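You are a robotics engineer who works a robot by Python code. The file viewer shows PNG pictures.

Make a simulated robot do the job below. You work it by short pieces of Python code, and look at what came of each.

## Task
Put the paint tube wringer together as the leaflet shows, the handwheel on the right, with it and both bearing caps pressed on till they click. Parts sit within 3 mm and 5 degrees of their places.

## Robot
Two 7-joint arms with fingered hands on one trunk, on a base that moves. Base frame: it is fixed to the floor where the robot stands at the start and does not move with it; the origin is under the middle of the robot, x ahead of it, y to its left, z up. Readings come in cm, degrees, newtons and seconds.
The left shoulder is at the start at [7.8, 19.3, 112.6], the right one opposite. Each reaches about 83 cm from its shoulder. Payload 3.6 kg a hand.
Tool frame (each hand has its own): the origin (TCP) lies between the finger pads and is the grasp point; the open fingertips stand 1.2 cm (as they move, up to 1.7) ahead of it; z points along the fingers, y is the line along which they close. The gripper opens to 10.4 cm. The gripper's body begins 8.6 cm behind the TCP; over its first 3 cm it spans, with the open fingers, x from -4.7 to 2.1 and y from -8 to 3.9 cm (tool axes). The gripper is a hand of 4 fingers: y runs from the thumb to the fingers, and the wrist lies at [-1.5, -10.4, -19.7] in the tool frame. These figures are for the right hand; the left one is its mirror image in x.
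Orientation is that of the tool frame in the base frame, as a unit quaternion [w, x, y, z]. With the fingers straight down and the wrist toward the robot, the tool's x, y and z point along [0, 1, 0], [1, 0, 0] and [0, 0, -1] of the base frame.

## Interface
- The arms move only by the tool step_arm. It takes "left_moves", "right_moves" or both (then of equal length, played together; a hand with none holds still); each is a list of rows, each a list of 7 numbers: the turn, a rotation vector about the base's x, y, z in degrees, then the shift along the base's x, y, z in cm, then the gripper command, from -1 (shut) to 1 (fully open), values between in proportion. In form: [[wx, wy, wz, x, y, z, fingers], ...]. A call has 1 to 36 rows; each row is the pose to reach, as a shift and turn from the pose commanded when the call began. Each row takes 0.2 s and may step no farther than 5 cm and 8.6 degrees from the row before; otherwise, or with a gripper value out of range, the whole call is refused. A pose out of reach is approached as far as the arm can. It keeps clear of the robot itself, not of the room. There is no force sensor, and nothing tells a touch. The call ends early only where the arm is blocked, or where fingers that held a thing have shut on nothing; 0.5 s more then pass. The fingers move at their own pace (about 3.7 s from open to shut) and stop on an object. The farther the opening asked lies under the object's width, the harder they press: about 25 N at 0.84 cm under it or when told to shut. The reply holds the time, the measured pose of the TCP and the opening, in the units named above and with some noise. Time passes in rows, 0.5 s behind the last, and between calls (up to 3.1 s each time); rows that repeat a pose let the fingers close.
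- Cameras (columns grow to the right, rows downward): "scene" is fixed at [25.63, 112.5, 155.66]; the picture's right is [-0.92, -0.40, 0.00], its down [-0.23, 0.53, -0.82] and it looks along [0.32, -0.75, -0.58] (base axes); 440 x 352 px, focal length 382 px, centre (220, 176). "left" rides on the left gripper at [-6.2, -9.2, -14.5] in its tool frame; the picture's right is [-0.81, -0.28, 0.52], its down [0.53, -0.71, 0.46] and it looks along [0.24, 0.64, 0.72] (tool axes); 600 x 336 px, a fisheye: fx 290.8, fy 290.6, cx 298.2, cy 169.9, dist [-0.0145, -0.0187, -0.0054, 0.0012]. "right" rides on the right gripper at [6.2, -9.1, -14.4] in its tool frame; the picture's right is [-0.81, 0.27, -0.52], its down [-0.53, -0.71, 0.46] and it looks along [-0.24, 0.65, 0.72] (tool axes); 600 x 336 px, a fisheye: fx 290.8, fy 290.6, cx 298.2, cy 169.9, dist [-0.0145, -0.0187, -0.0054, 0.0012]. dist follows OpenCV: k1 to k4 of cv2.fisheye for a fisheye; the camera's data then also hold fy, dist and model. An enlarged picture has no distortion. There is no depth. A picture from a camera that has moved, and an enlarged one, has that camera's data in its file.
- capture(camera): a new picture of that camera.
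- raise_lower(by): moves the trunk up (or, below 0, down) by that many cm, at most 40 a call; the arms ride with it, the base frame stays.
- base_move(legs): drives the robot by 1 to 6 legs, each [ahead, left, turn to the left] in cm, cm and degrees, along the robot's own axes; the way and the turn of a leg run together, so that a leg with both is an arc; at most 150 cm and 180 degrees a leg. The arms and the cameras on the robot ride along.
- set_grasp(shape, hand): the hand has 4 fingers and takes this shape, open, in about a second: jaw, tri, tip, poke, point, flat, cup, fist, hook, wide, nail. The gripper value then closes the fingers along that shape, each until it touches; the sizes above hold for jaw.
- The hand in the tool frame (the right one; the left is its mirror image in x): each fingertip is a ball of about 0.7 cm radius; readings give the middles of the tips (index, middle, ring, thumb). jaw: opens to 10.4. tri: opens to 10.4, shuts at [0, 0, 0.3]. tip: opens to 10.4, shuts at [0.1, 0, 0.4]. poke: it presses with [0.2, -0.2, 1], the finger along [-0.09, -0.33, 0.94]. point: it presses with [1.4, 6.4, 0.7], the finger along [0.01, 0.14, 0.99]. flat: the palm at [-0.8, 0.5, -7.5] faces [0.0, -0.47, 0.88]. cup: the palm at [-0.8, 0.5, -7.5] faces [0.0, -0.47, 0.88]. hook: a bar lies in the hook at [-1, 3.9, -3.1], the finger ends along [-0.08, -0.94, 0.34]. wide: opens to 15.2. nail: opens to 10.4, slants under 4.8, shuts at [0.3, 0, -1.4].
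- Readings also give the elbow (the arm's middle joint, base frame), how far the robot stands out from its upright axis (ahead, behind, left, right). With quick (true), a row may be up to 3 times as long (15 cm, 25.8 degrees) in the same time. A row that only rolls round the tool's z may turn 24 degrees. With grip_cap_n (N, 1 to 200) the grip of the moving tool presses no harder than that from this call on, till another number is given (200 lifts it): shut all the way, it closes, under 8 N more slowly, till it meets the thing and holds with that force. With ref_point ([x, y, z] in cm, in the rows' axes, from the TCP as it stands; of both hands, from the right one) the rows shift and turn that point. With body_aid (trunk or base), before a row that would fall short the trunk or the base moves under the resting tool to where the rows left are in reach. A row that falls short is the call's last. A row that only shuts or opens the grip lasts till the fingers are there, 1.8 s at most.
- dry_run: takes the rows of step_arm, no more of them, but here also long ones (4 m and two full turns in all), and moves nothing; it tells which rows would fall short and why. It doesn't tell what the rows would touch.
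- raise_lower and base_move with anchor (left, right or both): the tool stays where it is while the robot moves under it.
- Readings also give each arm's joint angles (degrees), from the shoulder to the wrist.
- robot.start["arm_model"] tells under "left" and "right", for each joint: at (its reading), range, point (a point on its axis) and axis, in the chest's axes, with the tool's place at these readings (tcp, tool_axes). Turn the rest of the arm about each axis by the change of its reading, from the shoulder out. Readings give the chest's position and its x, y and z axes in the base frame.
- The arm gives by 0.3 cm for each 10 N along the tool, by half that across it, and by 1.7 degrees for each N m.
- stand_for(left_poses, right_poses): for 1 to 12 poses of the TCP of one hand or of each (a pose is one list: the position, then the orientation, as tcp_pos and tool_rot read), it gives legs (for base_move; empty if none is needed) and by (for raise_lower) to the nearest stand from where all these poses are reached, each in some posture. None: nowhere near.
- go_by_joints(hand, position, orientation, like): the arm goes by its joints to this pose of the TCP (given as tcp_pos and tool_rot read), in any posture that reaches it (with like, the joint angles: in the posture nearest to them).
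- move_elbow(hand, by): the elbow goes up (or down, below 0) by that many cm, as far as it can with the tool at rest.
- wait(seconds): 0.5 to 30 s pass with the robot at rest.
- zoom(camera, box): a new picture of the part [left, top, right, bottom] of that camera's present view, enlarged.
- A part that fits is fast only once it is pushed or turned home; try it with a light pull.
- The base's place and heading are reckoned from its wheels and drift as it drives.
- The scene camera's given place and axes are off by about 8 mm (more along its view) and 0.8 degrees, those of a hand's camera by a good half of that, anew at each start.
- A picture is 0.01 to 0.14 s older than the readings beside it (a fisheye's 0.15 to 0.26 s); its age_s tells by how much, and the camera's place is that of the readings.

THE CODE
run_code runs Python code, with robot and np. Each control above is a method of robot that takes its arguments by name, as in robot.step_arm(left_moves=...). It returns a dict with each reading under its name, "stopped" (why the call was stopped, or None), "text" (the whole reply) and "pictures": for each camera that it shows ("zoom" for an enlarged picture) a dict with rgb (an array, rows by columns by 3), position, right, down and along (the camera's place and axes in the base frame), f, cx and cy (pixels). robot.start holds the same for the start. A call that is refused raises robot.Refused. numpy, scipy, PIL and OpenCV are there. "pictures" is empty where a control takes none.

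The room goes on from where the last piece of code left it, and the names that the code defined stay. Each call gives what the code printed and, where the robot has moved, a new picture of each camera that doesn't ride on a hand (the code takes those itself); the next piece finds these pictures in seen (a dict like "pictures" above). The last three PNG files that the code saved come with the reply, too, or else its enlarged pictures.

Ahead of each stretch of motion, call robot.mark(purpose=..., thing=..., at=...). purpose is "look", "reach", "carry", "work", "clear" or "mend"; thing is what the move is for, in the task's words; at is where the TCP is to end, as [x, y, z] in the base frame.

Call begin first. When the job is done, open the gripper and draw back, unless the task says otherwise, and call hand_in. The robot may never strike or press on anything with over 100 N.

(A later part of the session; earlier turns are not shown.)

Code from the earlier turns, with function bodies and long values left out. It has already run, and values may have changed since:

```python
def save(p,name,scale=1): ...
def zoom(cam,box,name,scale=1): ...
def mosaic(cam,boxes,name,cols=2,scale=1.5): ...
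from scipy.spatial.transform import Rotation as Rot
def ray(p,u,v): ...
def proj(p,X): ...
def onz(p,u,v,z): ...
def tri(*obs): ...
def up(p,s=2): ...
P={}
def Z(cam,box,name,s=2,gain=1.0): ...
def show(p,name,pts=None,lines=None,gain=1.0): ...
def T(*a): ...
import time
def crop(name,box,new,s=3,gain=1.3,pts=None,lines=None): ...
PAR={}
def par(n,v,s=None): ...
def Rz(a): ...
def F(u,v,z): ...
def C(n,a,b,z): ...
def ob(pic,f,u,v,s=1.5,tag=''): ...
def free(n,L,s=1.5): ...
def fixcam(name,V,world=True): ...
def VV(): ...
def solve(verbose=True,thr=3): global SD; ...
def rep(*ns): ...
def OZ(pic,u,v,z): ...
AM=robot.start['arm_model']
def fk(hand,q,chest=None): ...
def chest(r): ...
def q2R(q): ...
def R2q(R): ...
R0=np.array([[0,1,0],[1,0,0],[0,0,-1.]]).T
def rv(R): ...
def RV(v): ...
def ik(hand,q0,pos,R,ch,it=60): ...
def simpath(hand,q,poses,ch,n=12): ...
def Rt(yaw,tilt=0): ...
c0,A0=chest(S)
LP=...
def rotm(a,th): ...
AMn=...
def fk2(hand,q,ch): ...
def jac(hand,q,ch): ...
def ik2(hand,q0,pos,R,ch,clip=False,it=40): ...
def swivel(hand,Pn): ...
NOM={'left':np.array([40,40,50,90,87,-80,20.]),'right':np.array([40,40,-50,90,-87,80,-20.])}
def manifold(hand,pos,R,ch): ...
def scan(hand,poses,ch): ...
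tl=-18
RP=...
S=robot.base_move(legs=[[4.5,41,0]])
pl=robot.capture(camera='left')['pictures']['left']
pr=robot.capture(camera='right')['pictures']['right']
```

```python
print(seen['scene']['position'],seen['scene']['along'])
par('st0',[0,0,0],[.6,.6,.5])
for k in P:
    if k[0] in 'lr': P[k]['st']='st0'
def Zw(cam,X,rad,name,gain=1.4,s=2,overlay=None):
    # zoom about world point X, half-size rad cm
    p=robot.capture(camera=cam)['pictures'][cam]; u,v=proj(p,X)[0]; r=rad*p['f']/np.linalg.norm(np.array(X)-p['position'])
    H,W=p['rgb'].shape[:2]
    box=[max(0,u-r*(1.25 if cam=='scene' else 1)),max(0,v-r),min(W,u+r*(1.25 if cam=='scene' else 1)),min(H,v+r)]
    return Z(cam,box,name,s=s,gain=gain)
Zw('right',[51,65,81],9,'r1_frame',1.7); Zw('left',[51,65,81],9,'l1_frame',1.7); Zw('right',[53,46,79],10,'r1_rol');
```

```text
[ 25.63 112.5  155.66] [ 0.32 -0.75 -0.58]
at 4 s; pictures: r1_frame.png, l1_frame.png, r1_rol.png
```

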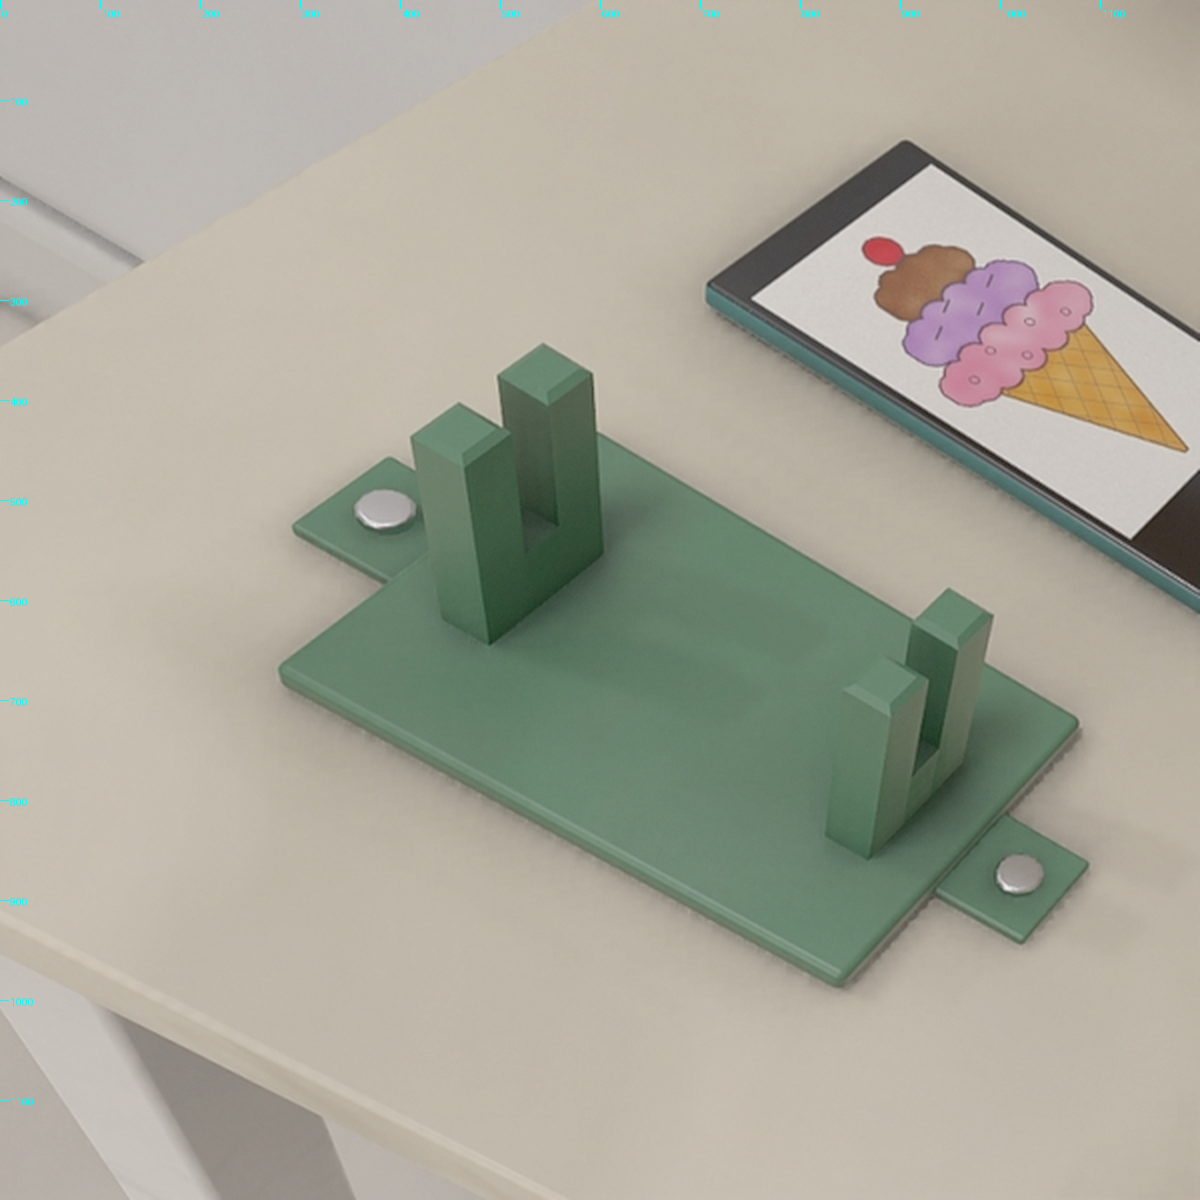

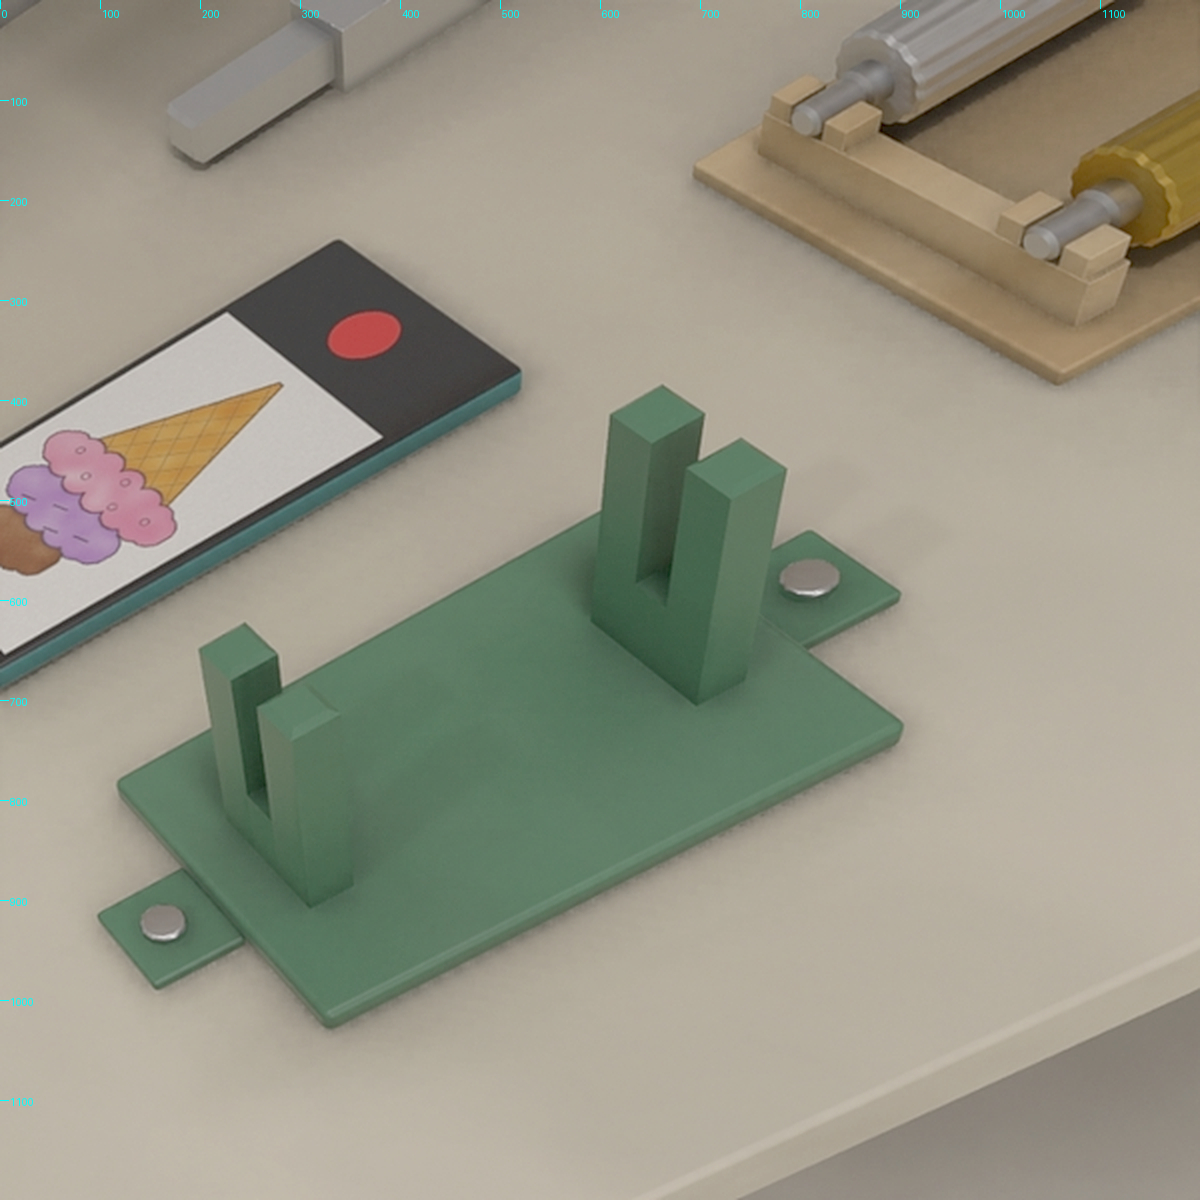

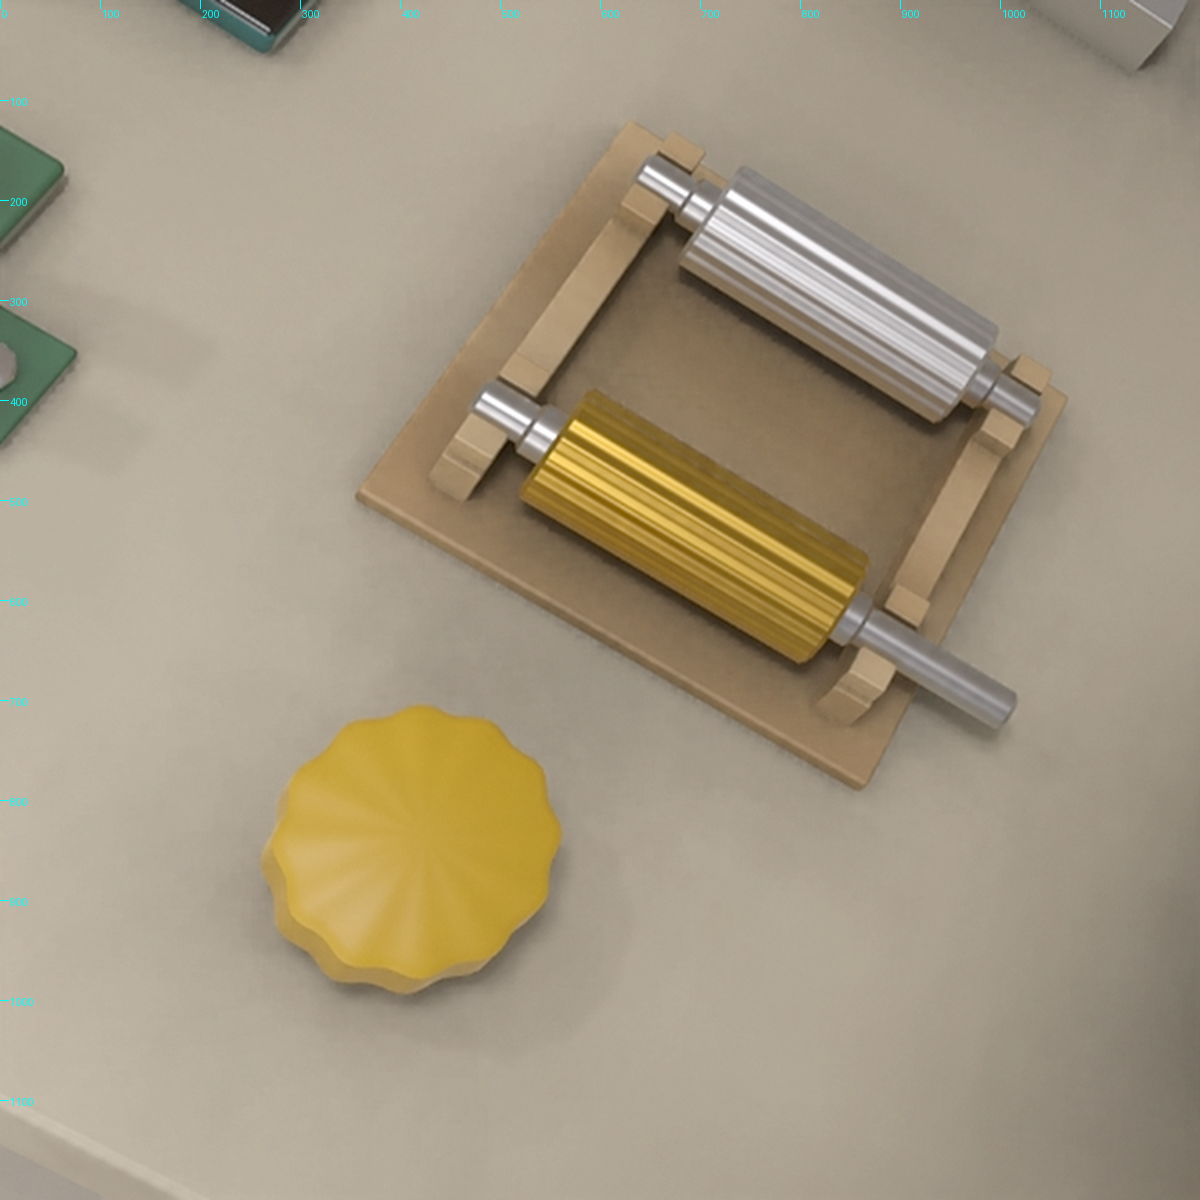

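```python
Z('right',[400,255,465,335],'r1_capB',gain=1.8); Z('right',[320,0,440,115],'r1_leaf',gain=1.2); Zw('left',[53,47,79],10,'l1_rol');
```

```text
at 4 s; pictures: r1_capB.png, r1_leaf.png, l1_rol.png
```

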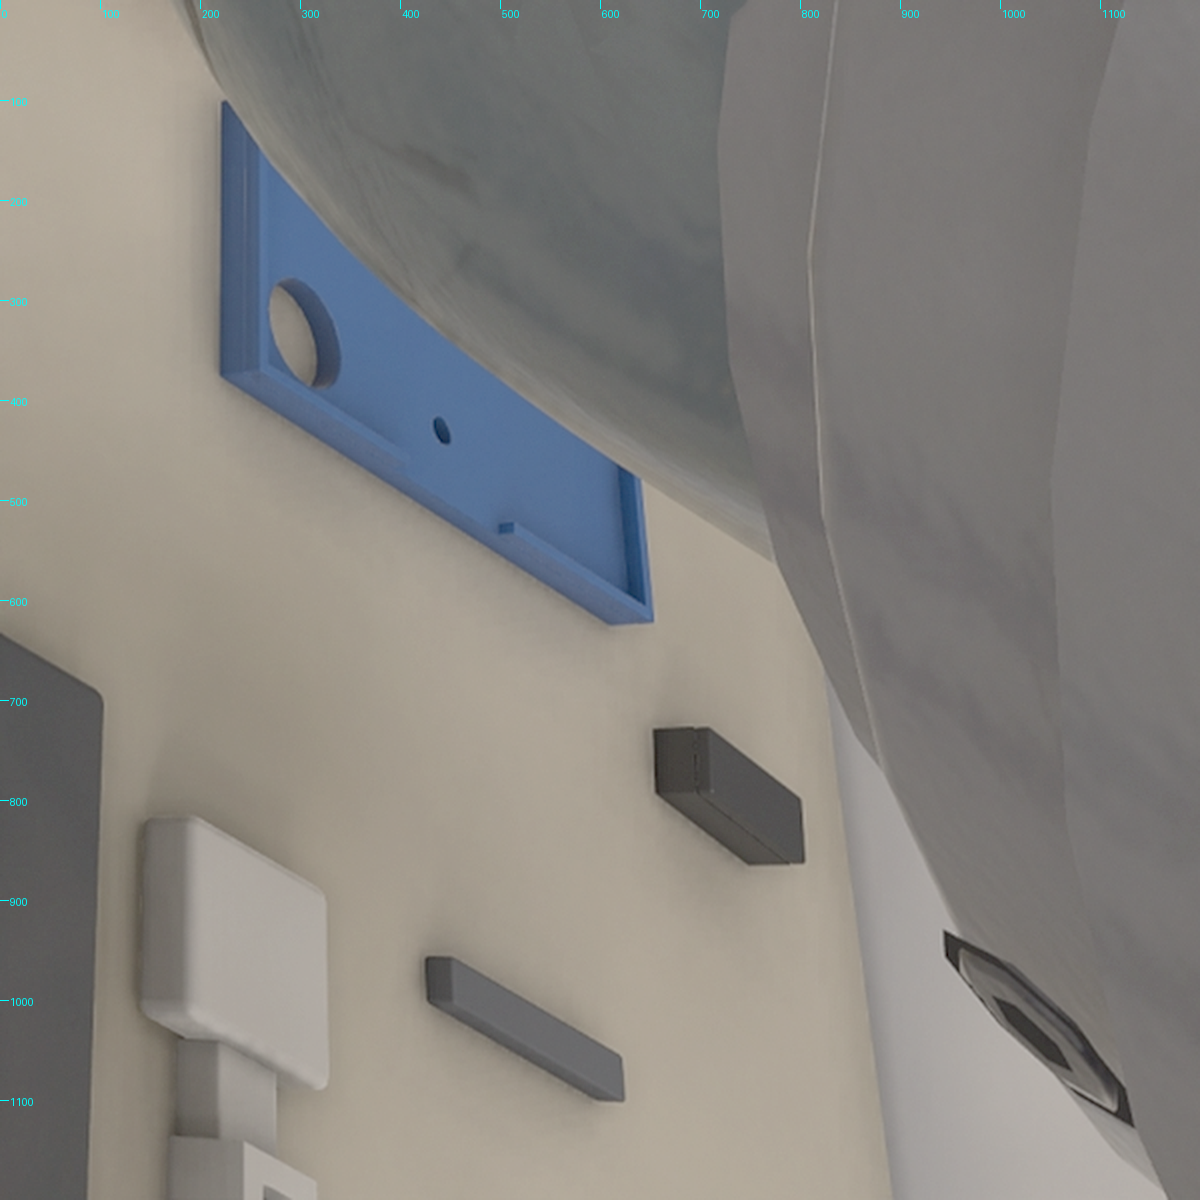

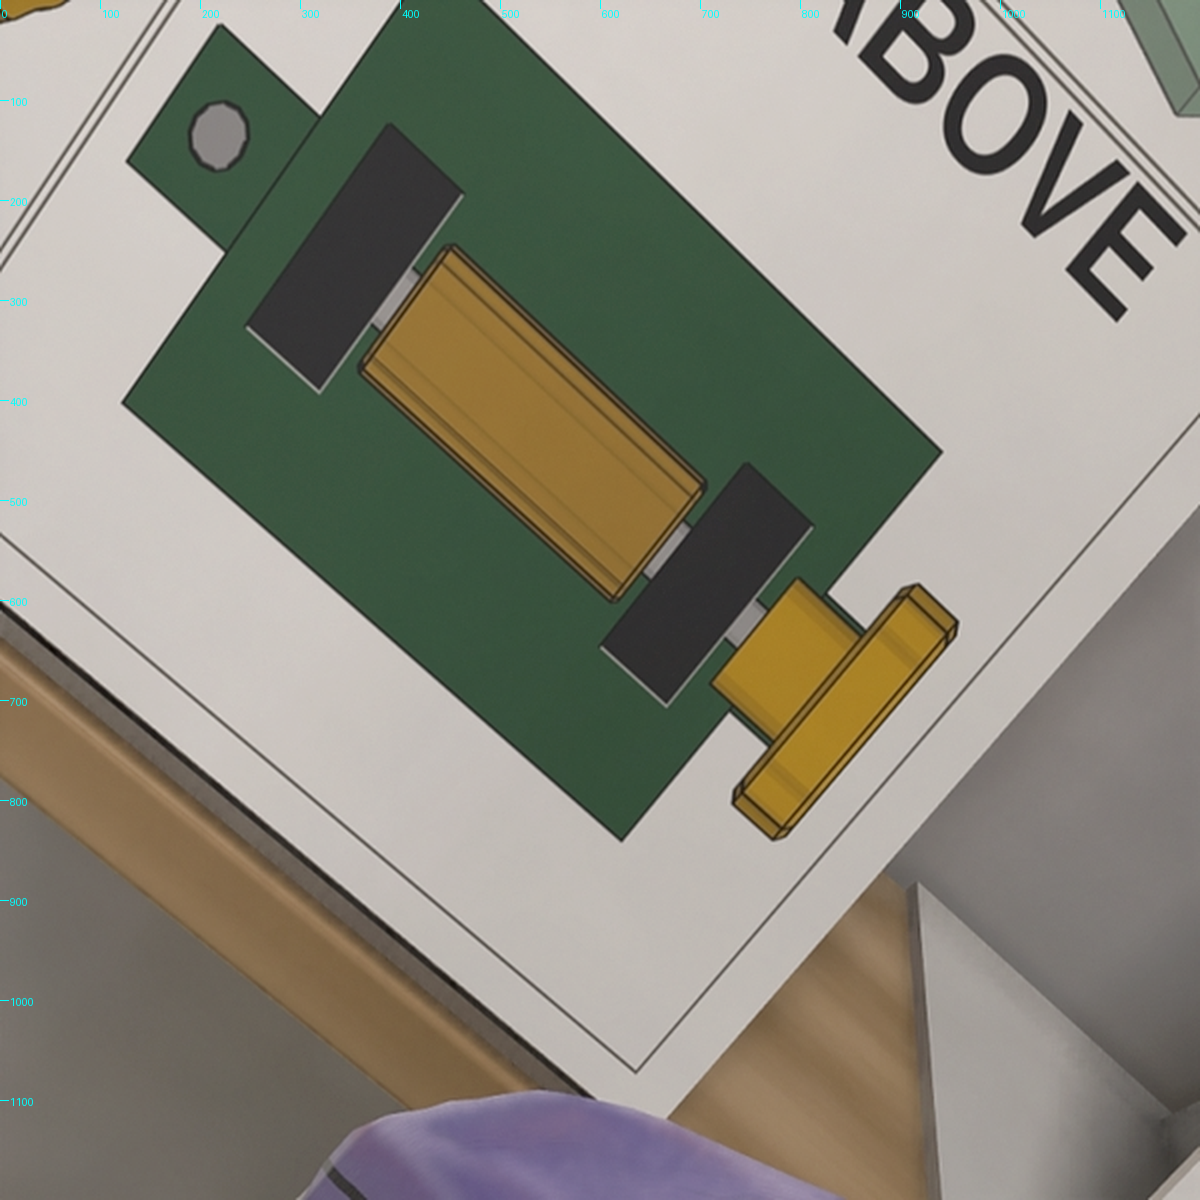

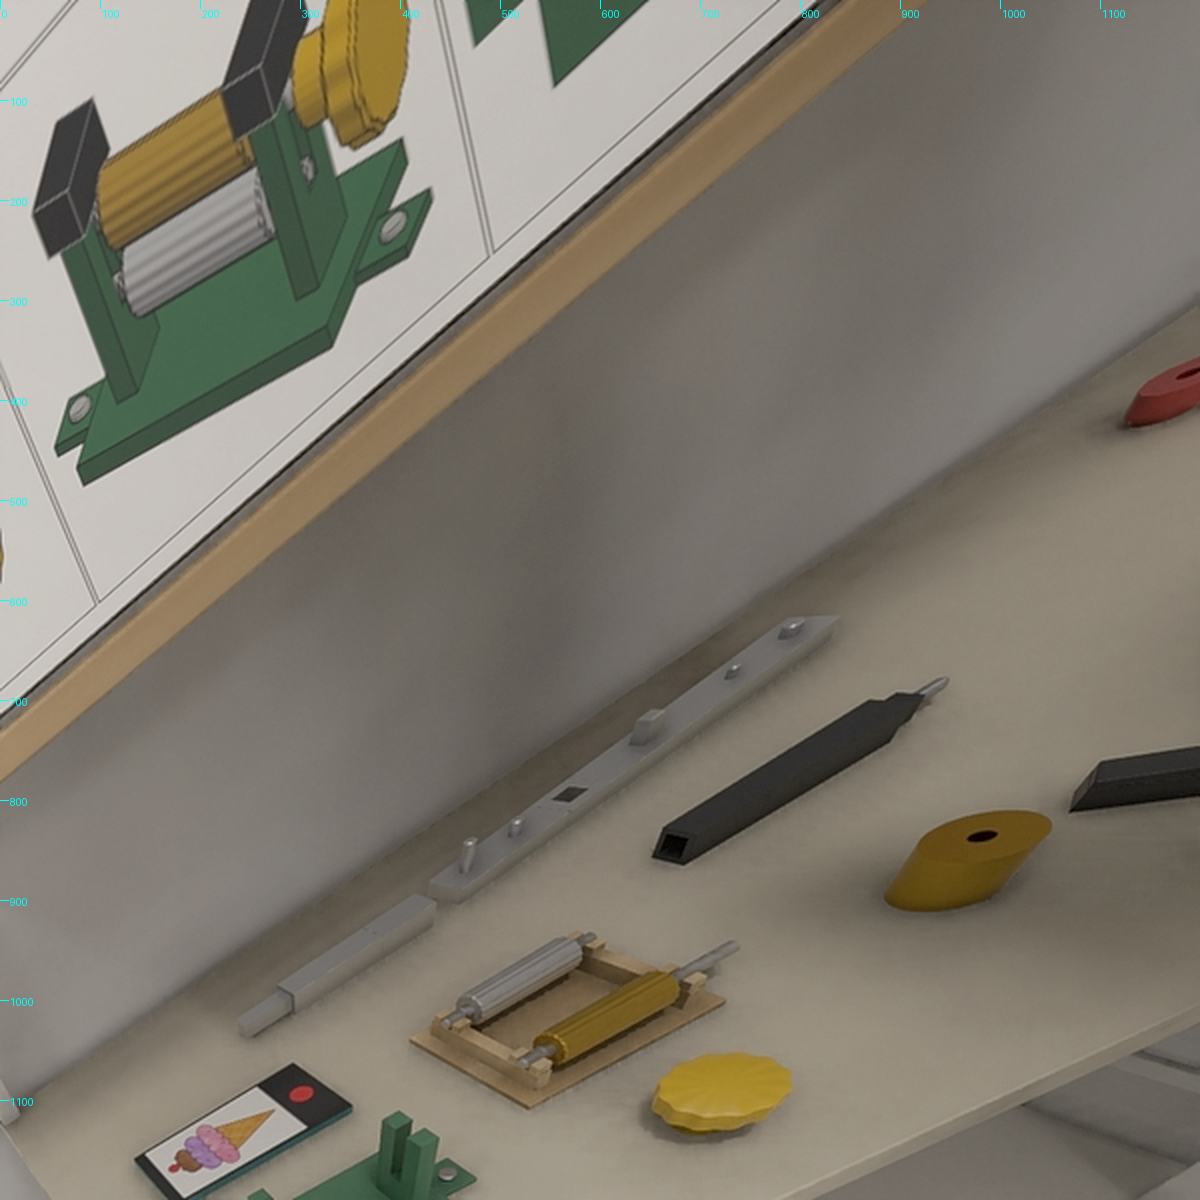

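```python
def obF(pic,L,s=2):
    for c,u,v in L: ob(pic,F(*c),u,v,s,str(c))
def obC(pic,n,L,s=2):
    for c,u,v in L: ob(pic,C(n,*c),u,v,s,n+str(c))
def obP(pic,s=1.5,**kw):
    for n,(u,v) in kw.items(): ob(pic,n,u,v,s)
def posegroup(g,pics):
    par(g,np.zeros(6),[.04,.04,.04,.06,.06,.06])
    for k in pics: P[k]['pose']=g
posegroup('pl0',[k for k in P if k.startswith('l_')]);posegroup('pr0',[k for k in P if k.startswith('r_')])
posegroup('pl1',[k for k in P if k.startswith('l1_')]);posegroup('pr1',[k for k in P if k.startswith('r1_')])
obF('r1_frame',[((-2,2,2),411,437),((-2,1,2),463,467),((-1,1,2),511,435),((1,2,2),498,375),((1,1,2),549,404),((2,1,2),593,373),((-2,2,0),442,619),((-2,1,0),489,645),((2,1,0),603,552),((1,1,1),558,526),((-1,1,1),526,552),
 ((-2,-1,2),843,689),((-2,-2,2),890,716),((-1,-2,2),927,680),((1,-1,2),913,622),((1,-2,2),957,647),((2,-2,2),993,615),((-2,-1,0),825,835),((-2,-2,0),868,858)])
obP('r1_frame',screwR=(1020,873),cone=(1188,451))
obF('l1_frame',[((2,2,2),199,650),((1,2,2),230,682),((1,1,2),277,655),((-1,2,2),258,707),((-2,2,2),293,742),((-2,1,2),341,714),((-2,2,0),310,907),((-2,1,0),353,884),((1,2,1),247,794),((-1,2,1),271,819),
 ((2,-1,2),610,415),((1,-1,2),652,444),((1,-2,2),705,414),((-1,-1,2),687,469),((-2,-1,2),732,500),((-2,-2,2),787,468),((2,-1,0),591,620),((-2,-1,0),697,705),((-2,-2,0),746,680),((1,-1,1),636,582),((-1,-1,1),668,605)])
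obP('l1_frame',screwR=(810,576),cone=(283,384),reddot=(364,335),scr_corner=(383,437),greyEndL=(805,121),brassEndL=(1039,243))
obP('l1_frame',3,tray1=(1058,375),tray4=(694,166))
free('screwL',[('l1_frame',163,921),('r1_frame',385,508),('s_frame',278,661)])
obP('r1_rol',3,wheel=(417,841),tray1=(357,494),tray2=(863,785),tray3=(1067,398),tray4=(631,122),greyEndL=(645,170),greyEndR=(1031,412),brassEndL=(482,394),brassEndR=(1007,712))
obP('r1_capB',bh3=(305,334),bh2=(442,431))
obC('r1_capB','capB',[((1,-1,0),654,730),((1,1,0),656,793),((1,-1,1),709,727),((1,1,1),712,792),((-1,-1,1),802,798),((-1,1,1),805,863),((-1,1,0),749,864)])
obP('r1_leaf',2,lfS=(219,136),lfBL=(122,402),lfBR=(622,841),lfTR=(942,452))
obP('l1_rol',lfSL=(79,408),lfSR=(393,225),lfBL=(554,88),brass_hole=(982,836))
PAR['scene'][2][:]=[.8,.8,1.1,.7,.7,.7]
def proj(p,X):
    X=np.atleast_2d(X)-p['position']
    x,y,z=X@p['right'],X@p['down'],X@p['along']
    if p.get('model')=='fisheye':
        r=np.hypot(x,y); th=np.arctan2(r,z); k=p['dist']; td=th*(1+k[0]*th**2+k[1]*th**4+k[2]*th**6+k[3]*th**8)
        return np.stack([p['f']*td*x/r+p['cx'],p['fy']*td*y/r+p['cy']],1)
    return np.array([p['f']*x/z+p['cx'],p['f']*y/z+p['cy']]).T
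t=time.time();solve();print(time.time()-t); rep('scene','left','right','st0','pl0','pr0','pl1','pr1','zt','frame','fd','capA','capB','cd','wheel','greyEndL','greyEndR','brassEndL','brassEndR','mic')
V=VV(); zt=V['zt'][0]
pc=[OZ('r1_frame',u,v,zt+.8) for u,v in [(277,667),(840,977),(1081,720)]]; print('plate',np.linalg.norm(pc[0]-pc[1]),np.linalg.norm(pc[2]-pc[1]))
o=V['lfBL']; ex=V['lfBR']-o; L=np.linalg.norm(ex); ex/=L; ey=V['lfTR']-V['lfBR']; Wd=np.linalg.norm(ey); ey/=Wd; print(L,Wd)
def leaf(u,v):
    a,d=ray(fixcam('r1_leaf',V),u,v); n=np.cross(ex,ey); X=a+d*((o-a)@n)/(d@n)-o; return np.array([X@ex/L*12-6,(X@ey-Wd/2)/L*12])
for n,(u,v) in dict(capL1=(389,123),capL2=(319,393),rol1=(448,243),rol2=(617,603),capR1=(747,462),capR2=(667,707),hub1=(797,577),hub2=(710,683),disc_in=(862,632),disc_out1=(957,636),disc_out2=(786,838),rim1=(918,584),rim2=(773,840),sh1=(756,599),sh2=(725,638),col1=(682,521),col2=(642,570)).items(): print(n,leaf(u,v))
```

```text
rms 0.4631028815124783
5.887278079986572
scene [-0.27 -0.55 -0.15  0.65 -0.17 -0.81] +- [0.38 0.27 0.53 0.05 0.2  0.15]
left [ 0.22  0.01  0.7   0.29  0.23 -0.43] +- [0.25 0.23 0.4  0.15 0.13 0.18]
right [-0.   -0.05 -0.86  0.47  0.32  0.09] +- [0.25 0.23 0.41 0.15 0.13 0.18]
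st0 [-0.03 -0.11  0.12] +- [0.18 0.38 0.07]
pl0 [-0.01 -0.   -0.04 -0.01  0.05  0.01] +- [0.04 0.04 0.04 0.05 0.06 0.05]
pr0 [ 0.01  0.   -0.03 -0.02  0.01 -0.01] +- [0.04 0.04 0.04 0.05 0.05 0.05]
pl1 [ 0.01  0.    0.03 -0.   -0.06 -0.01] +- [0.04 0.04 0.04 0.05 0.06 0.05]
pr1 [-0.01 -0.    0.04  0.02 -0.02  0.01] +- [0.04 0.04 0.04 0.05 0.05 0.05]
zt [77.77] +- [0.61]
frame [50.91 65.09 -1.57] +- [0.4  0.24 0.25]
fd [1.5  0.43 3.71 4.69 0.77 3.19 7.58] +- [0.01 0.01 0.03 0.04 0.05 0.05 0.08]
capA [50.57 22.55 34.72] +- [0.46 0.48 0.36]
capB [ 58.08 -26.58  83.05] +- [0.62 0.91 0.54]
cd [1.82 0.81 1.51] +- [0.02 0.01 0.03]
wheel [46.12 47.44 80.58] +- [0.39 0.3  0.59]
greyEndL [60.01 50.46 79.96] +- [0.47 0.3  0.6 ]
greyEndR [59.78 41.16 79.87] +- [0.48 0.35 0.6 ]
brassEndL [54.02 50.64 79.98] +- [0.43 0.29 0.59]
brassEndR [53.7  39.03 79.89] +- [0.45 0.36 0.6 ]
mic [45.3  25.16 83.55] +- [0.42 0.45 0.57]
plate 11.804105911005061 7.847775385601235
9.935122230710896 6.606791829994375
capL1 [-5.04  1.83]
capL2 [-3.36 -1.85]
rol1 [-3.08  1.14]
rol2 [ 3.1  -1.15]
capR1 [3.36 1.83]
capR2 [ 5.04 -1.85]
hub1 [5.39 1.07]
hub2 [ 5.38 -1.1 ]
disc_in [6.98 1.14]
disc_out1 [8.4  2.11]
disc_out2 [ 8.41 -2.15]
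rim1 [7.21 2.28]
rim2 [ 8.24 -2.32]
sh1 [5.06 0.38]
sh2 [ 5.07 -0.41]
col1 [3.1  0.49]
col2 [ 3.09 -0.5 ]
at 4 s; pictures: none, as the robot has not moved
```

```python
robot.mark(purpose='reach',thing='far bearing cap (right hand) and grey roller (left hand)',at=[58.1,-26.6,79.1])
S=robot.set_grasp(shape='tip',hand='right'); S=robot.set_grasp(shape='tri',hand='left'); print(S['text'])
ch=chest(S)
tl=-18
RP=[('mid',[46,10,100],Rt(-45,-8)),('hoverB',[56,-24,85],Rt(-97,tl)),('capB',[58.1,-26.6,79.2],Rt(-97,tl)),('hoverB',[52,-18,88],Rt(-90,tl)),('park',[45,10,95],Rt(-40,tl)),('upL',[51,69.4,87],Rt(-1.6,tl)),('capA',[50.5,22.7,79.2],Rt(34.7,0)),('upR',[50.8,61,87],Rt(-1.6,0))]
simpath('right',S['right_joint angles'],RP,ch)
simpath('left',S['left_joint angles'],LP,ch); scan('left',LP,ch)
Zw('scene',[38,43,117],13,'s1_hand');
```

```text
clock: 6.2
left_tcp_pos: [37.3, 88.41, 107.92]
left_tool_rot: [0.0, 0.707, 0.707, 0.0]
left_gripper_width: 10.17
left_shape: tri
left_fingertips: [[-0.87, 5.76, 0.24], [0.88, 5.94, 0.4], [2.51, -0.69, -5.05], [0.05, -5.93, 0.25]]
left_joint angles: [5.9, 69.4, 76.7, 115.9, 87.0, -105.7, 6.1]
left_elbow: [8.92, 89.88, 104.55]
right_tcp_pos: [39.88, 43.69, 111.78]
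right_tool_rot: [0.001, 0.707, 0.707, 0.0]
right_gripper_width: 10.37
right_shape: tip
right_fingertips: [[0.07, 5.85, 0.15], [-0.91, -0.39, -4.65], [-2.58, -0.74, -5.49], [-0.04, -6.02, 0.21]]
right_joint angles: [142.2, 13.9, -65.9, 124.8, -91.8, 115.2, -72.8]
right_elbow: [40.5, 16.4, 124.76]
trunk travel left (down, up): [-35.9, 17.7]
robot x, y, heading: [4.5, 40.31, 0.2]
stands out: [43.8, 27.1, 57.3, 31.4]
chest position: [10.37, 40.6, 113.51]
chest axes: [[0.8562, 0.001, -0.5166], [-0.0012, 1.0, 0.0], [0.5166, 0.0006, 0.8562]]
mid      err 0.63 q [ 123.   81.  -75.  141. -115.  102.  -78.] elbow [ 20.  -9. 113.] min y,z -9.0 113.0 wrist [ 36.  14. 119.] d 25.5
hoverB   err 0.02 q [ 106.   76.  -89.   73. -131.   68.  -67.] elbow [ 22.  -8. 110.] min y,z -10.0 110.0 wrist [ 50. -13. 103.] d 51.6
capB     err 0.02 q [ 101.   67.  -90.   54. -128.   56.  -70.] elbow [ 26.  -6. 107.] min y,z -8.0 107.0 wrist [ 52. -15.  97.] d 56.1
hoverB   err 0.02 q [ 108.   88.  -87.   98. -133.   74.  -64.] elbow [ 16. -10. 112.] min y,z -10.0 108.0 wrist [ 44.  -8. 106.] d 43.8
park     err 2.44 q [ 113.   95.  -80.  144. -127.   77.  -78.] elbow [ 12. -10. 113.] min y,z -10.0 112.0 wrist [ 33.  10. 113.] d 24.2
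upL      err 4.54 q [ 109.  -17.  -92.   79. -142.   80.  -73.] elbow [ 40.  33. 106.] min y,z -10.0 106.0 wrist [ 40.  62. 105.] d 50.2
capA     err 0.01 q [ 121.   65. -118.  123. -133.   36. -136.] elbow [ 28.  -6. 111.] min y,z -6.0 106.0 wrist [43. 16. 99.] d 34.0
upR      err 0.01 q [ 115.  -12.  -95.   86. -132.   93.  -80.] elbow [ 42.  31. 109.] min y,z -4.0 109.0 wrist [ 40.  60. 107.] d 48.0
grey     err 1.42 q [-66. 147.  75. 105.  41. -68.  87.] elbow [ 39.  75. 109.] min y,z 75.0 104.0 wrist [ 50.  49. 100.] d 41.1
over     err 0.02 q [-54. 105.  74. 132.  49. -63.  67.] elbow [ 23.  89. 113.] min y,z 75.0 109.0 wrist [ 40.  67. 108.] d 29.7
in       err 0.01 q [-62. 107.  70. 129.  38. -57.  73.] elbow [ 24.  89. 111.] min y,z 89.0 111.0 wrist [ 41.  67. 102.] d 31.2
brass    err 0.02 q [-66. 146.  74. 118.  36. -75.  95.] elbow [ 39.  75. 108.] min y,z 75.0 108.0 wrist [ 43.  48. 100.] d 35.8
  grey    sw -14..134 best 98 m 39 [ 115.   31. -105.  105.   41.  -68.   88.] elb [ 40.  74. 109.] d 41
  over    sw 12..109 best 102 m 12 [ 143.   73. -125.  132.   49.  -58.   71.] elb [ 23.  89. 115.] d 30
  in      sw -24..115 best 13 m 15 [ 38.  13.   8. 129.  17. -99.   1.] elb [19. 67. 83.] d 31
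  brass   sw -16..131 best 109 m 26 [ 125.   30. -119.  118.   39.  -69.  104.] elb [ 40.  74. 113.] d 36
at 6 s; pictures: scene, s1_hand.png
```

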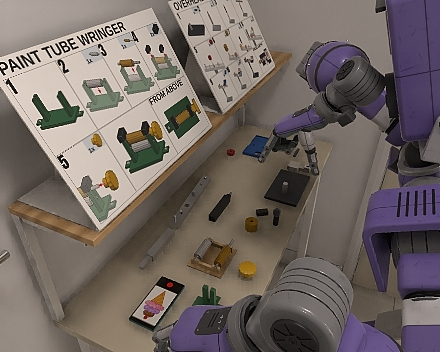

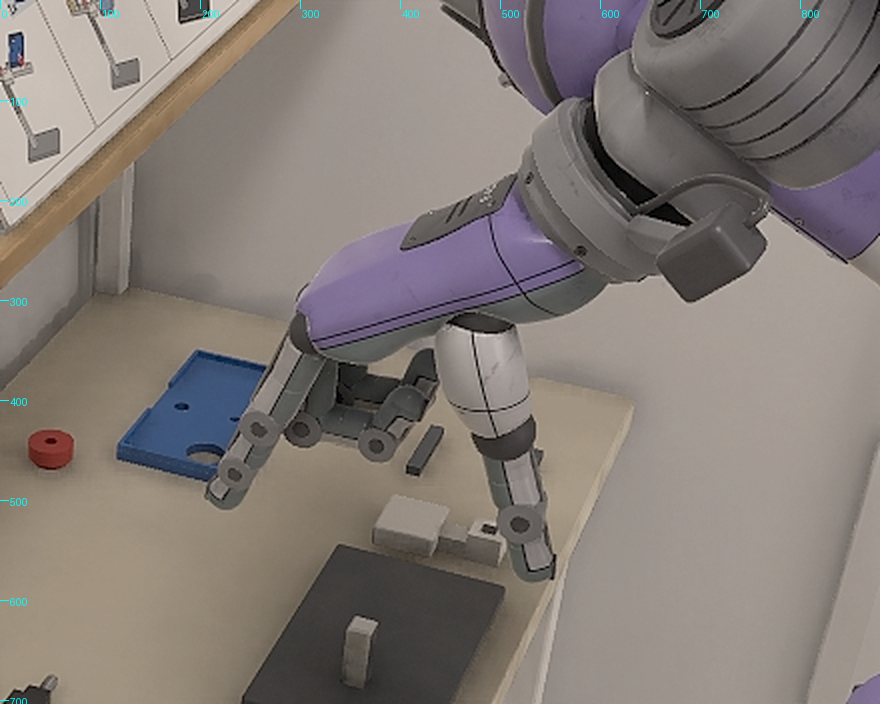

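```python
from scipy.interpolate import PchipInterpolator
def cur(h): return np.array(S[h+'_tcp_pos'],float),q2R(S[h+'_tool_rot'])
G={'left':1.0,'right':1.0}
def gw(w): return float(np.clip(2*w/10.4-1,-1,1))
def plan(h,wps,g=None,step=3.5,ang=6.5,n=None,gspan=(0,1),ease=True):
    p0,Ra=cur(h)
    K=[np.zeros(6)]+[np.concatenate([rv(R@Ra.T),np.array(p,float)-p0]) for p,R in wps]; K=np.array(K)
    d=np.maximum(np.linalg.norm(np.diff(K[:,3:],axis=0),axis=1)/step,np.linalg.norm(np.diff(K[:,:3],axis=0),axis=1)/ang)+1e-6
    s=np.concatenate([[0],np.cumsum(d)]); f=PchipInterpolator(s,K)
    ss=np.linspace(0,s[-1],400); D=f(ss)
    dd=np.maximum(np.linalg.norm(np.diff(D[:,3:],axis=0),axis=1)/step,np.linalg.norm(np.diff(D[:,:3],axis=0),axis=1)/ang); c=np.concatenate([[0],np.cumsum(dd)])
    if n is None: n=int(np.ceil(c[-1]))+(2 if ease else 0)
    w=np.ones(n)
    if ease and n>=4: w[[0,-1]]=.35; w[[1,-2]]=np.minimum(w[[1,-2]],.7)
    u=np.cumsum(w)/w.sum()*c[-1]; rows=f(np.interp(u,c,ss))
    g1=G[h] if g is None else g
    gg=G[h]+(g1-G[h])*np.clip((np.arange(1,n+1)/n-gspan[0])/(gspan[1]-gspan[0]),0,1)
    return np.c_[rows,gg].round(4).tolist()
def toolpts(h,rows,pt):
    p0,Ra=cur(h); pt=np.array(pt,float)*([-1,1,1] if h=='left' else 1)
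    return np.array([p0+r[3:6]+RV(r[:3])@Ra@pt for r in rows])
def shelfgap(h,rows):
    W=toolpts(h,rows,[-1.5,-10.4,-19.7]); ex=60+(W[:,1]+33)*.03
    return np.hypot(np.maximum(ex-W[:,0],0),np.maximum(109.5-W[:,2],0)).min()
def st(h):
    p,R=cur(h); print(h,'tcp',p,'rot vs down',rv(R@R0.T),'w',S[h+'_gripper_width'],'q',S[h+'_joint angles'],'elbow',S[h+'_elbow'],'\n   tips',S[h+'_fingertips'],'chest',S['chest position'],'t',S['clock'])
def go(left=None,right=None,**kw):
    global S
    a={}
    if left is not None:a['left_moves']=left
    if right is not None:a['right_moves']=right
    S=robot.step_arm(**a,**kw)
    if S['stopped']: print('STOPPED',S['stopped']); print(S['text'])
    extra=[k for k in S if k not in robot.start]
    if extra: print({k:S[k] for k in extra})
    for h,r in (('left',left),('right',right)):
        if r is not None: G[h]=r[-1][6]; st(h)
rows=plan('right',[([52,22,96],Rt(-22,-8)),([55,-6,90],Rt(-65,-16)),([57.8,-25.6,84.5],Rt(-97,-18))],g=gw(6.0),step=4,ang=7)
print(len(rows),shelfgap('right',rows)); print(robot.dry_run(right_moves=rows)['text'])
rowsL=plan('left',[([48,68,97],Rt(-1)),([59.3,46.2,86],Rt(-1.5))],g=gw(4.2),n=len(rows))
print(shelfgap('left',rowsL)); print(robot.dry_run(left_moves=rowsL,right_moves=rows)['text'])
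```

```text
22 11.19657232091654
every row is in reach
right fingertips at the last pose, as now bent (base frame): [[57.2, -31.4, 84.4], [55.5, -24.9, 88.7], [53.7, -24.4, 89.0], [58.5, -19.7, 84.4]]
14.011455876597543
every row is in reach
left fingertips at the last pose, as now bent (base frame): [[65.1, 45.2, 85.7], [65.3, 47.0, 85.6], [58.7, 48.8, 91.1], [53.4, 46.4, 85.8]]
right fingertips at the last pose, as now bent (base frame): [[57.2, -31.4, 84.4], [55.5, -24.9, 88.7], [53.7, -24.4, 89.0], [58.5, -19.7, 84.4]]
at 6 s; pictures: scene
```

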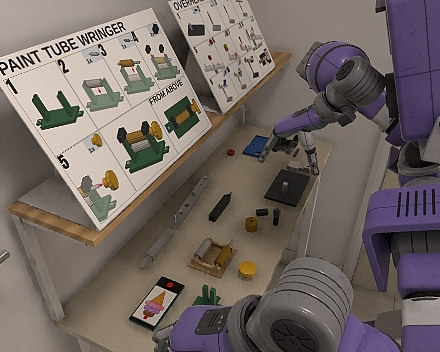

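```python
rows=plan('right',[([52,22,96],Rt(-22,-8)),([55,-6,90],Rt(-65,-16)),([57.8,-24.8,84.0],Rt(-97,-18))],g=gw(5.8),step=4,ang=7,gspan=(0,.7))
rowsL=plan('left',[([48,68,97],Rt(-1)),([59.5,46.0,85.5],Rt(-1.5))],g=gw(4.2),n=len(rows),gspan=(0,.8))
robot.mark(purpose='reach',thing='far bearing cap (right hand) and grey roller (left hand)',at=[58.1,-26.6,79.1])
go(left=rowsL,right=rows)
def cap(h,name=None,gain=1.3):
    p=up(robot.capture(camera=h)['pictures'][h],2); show(p,name or h[0],gain=gain); return p
cap('left');cap('right');
```

```text
{"left joints allow a turn about the tool's z of": [90.0, 0.0], "right joints allow a turn about the tool's z of": [40.0, -60.0]}
left tcp [59.46 46.18 85.43] rot vs down [ 0.08  0.08 -1.3 ] w 4.17 q [-61.3, 146.8, 78.8, 109.1, 46.3, -72.4, 85.0] elbow [39.91, 74.56, 111.12] 
   tips [[-0.72, 2.78, 0.5], [0.91, 2.89, 0.42], [2.51, -0.7, -5.58], [0.0, -2.92, 0.27]] chest [10.44, 40.51, 113.88] t 11.1
right tcp [ 57.76 -24.82  84.15] rot vs down [ 13.33 -15.35 -96.31] w 5.85 q [114.9, 71.6, -102.8, 65.6, -126.9, 62.6, -66.3] elbow [24.79, -7.21, 110.85] 
   tips [[-0.03, 3.57, 0.43], [-0.9, -0.38, -4.65], [-2.58, -0.74, -5.49], [0.01, -3.72, 0.27]] chest [10.44, 40.51, 113.88] t 11.1
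at 11 s; pictures: scene, l.png, r.png
```

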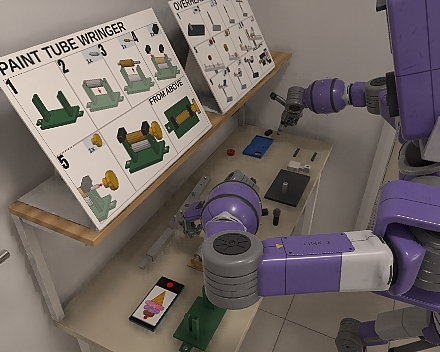

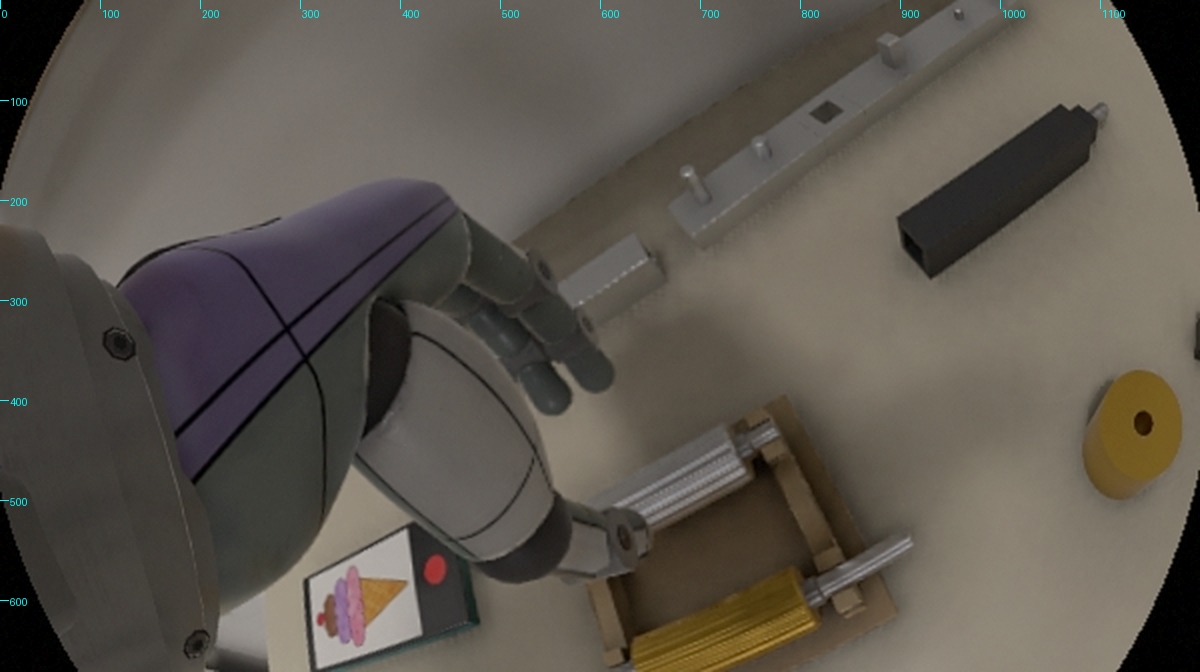

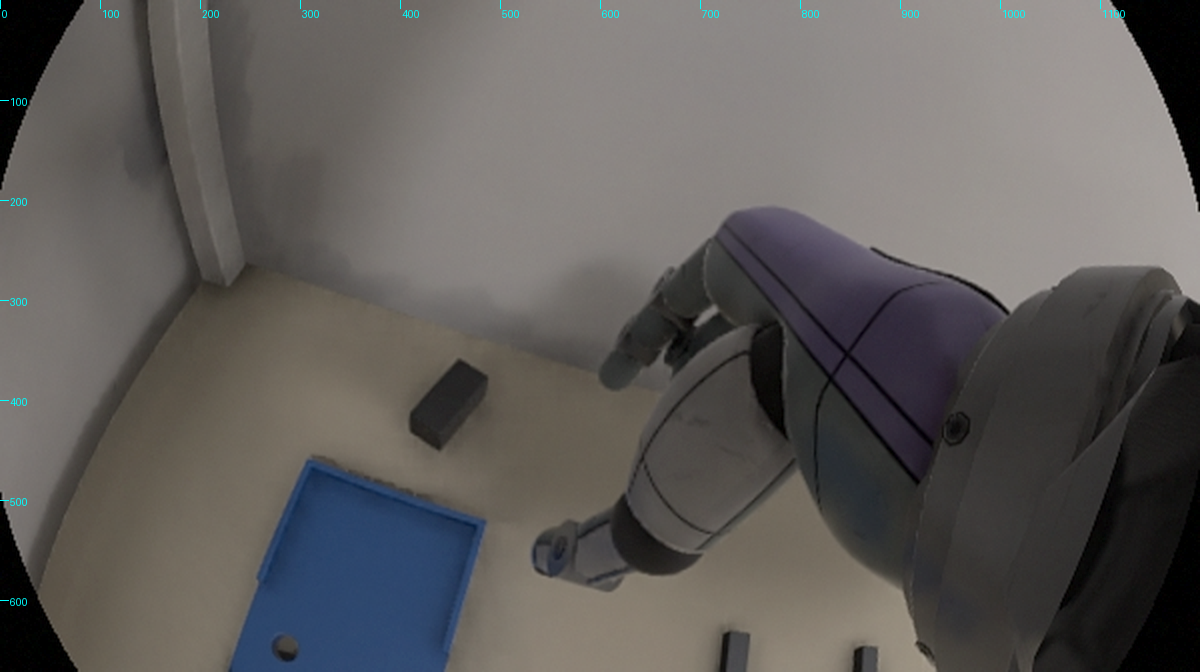

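```python
def boxlines(f):
    return [[f(a,b,z) for a,b in [(1,1),(1,-1),(-1,-1),(-1,1),(1,1)]] for z in (0,1)]+[[f(a,b,0),f(a,b,1)] for a in (1,-1) for b in (1,-1)]
Z('right',[195,170,255,230],'r2_capB',gain=2.0)
Z('right',[100,200,260,336],'r2_blue',gain=1.6)
Z('left',[290,180,470,336],'l2_rol',gain=1.6)
V=VV(); print(proj(fixcam('r2_capB',V),[C('capB',a,b,1)(V) for a,b in [(1,1),(1,-1),(-1,-1),(-1,1)]]))
```

```text
[[1600.98 1465.85]
 [1296.04 1347.77]
 [1519.69  760.51]
 [1795.02  867.72]]
at 11 s; pictures: r2_capB.png, r2_blue.png, l2_rol.png
```

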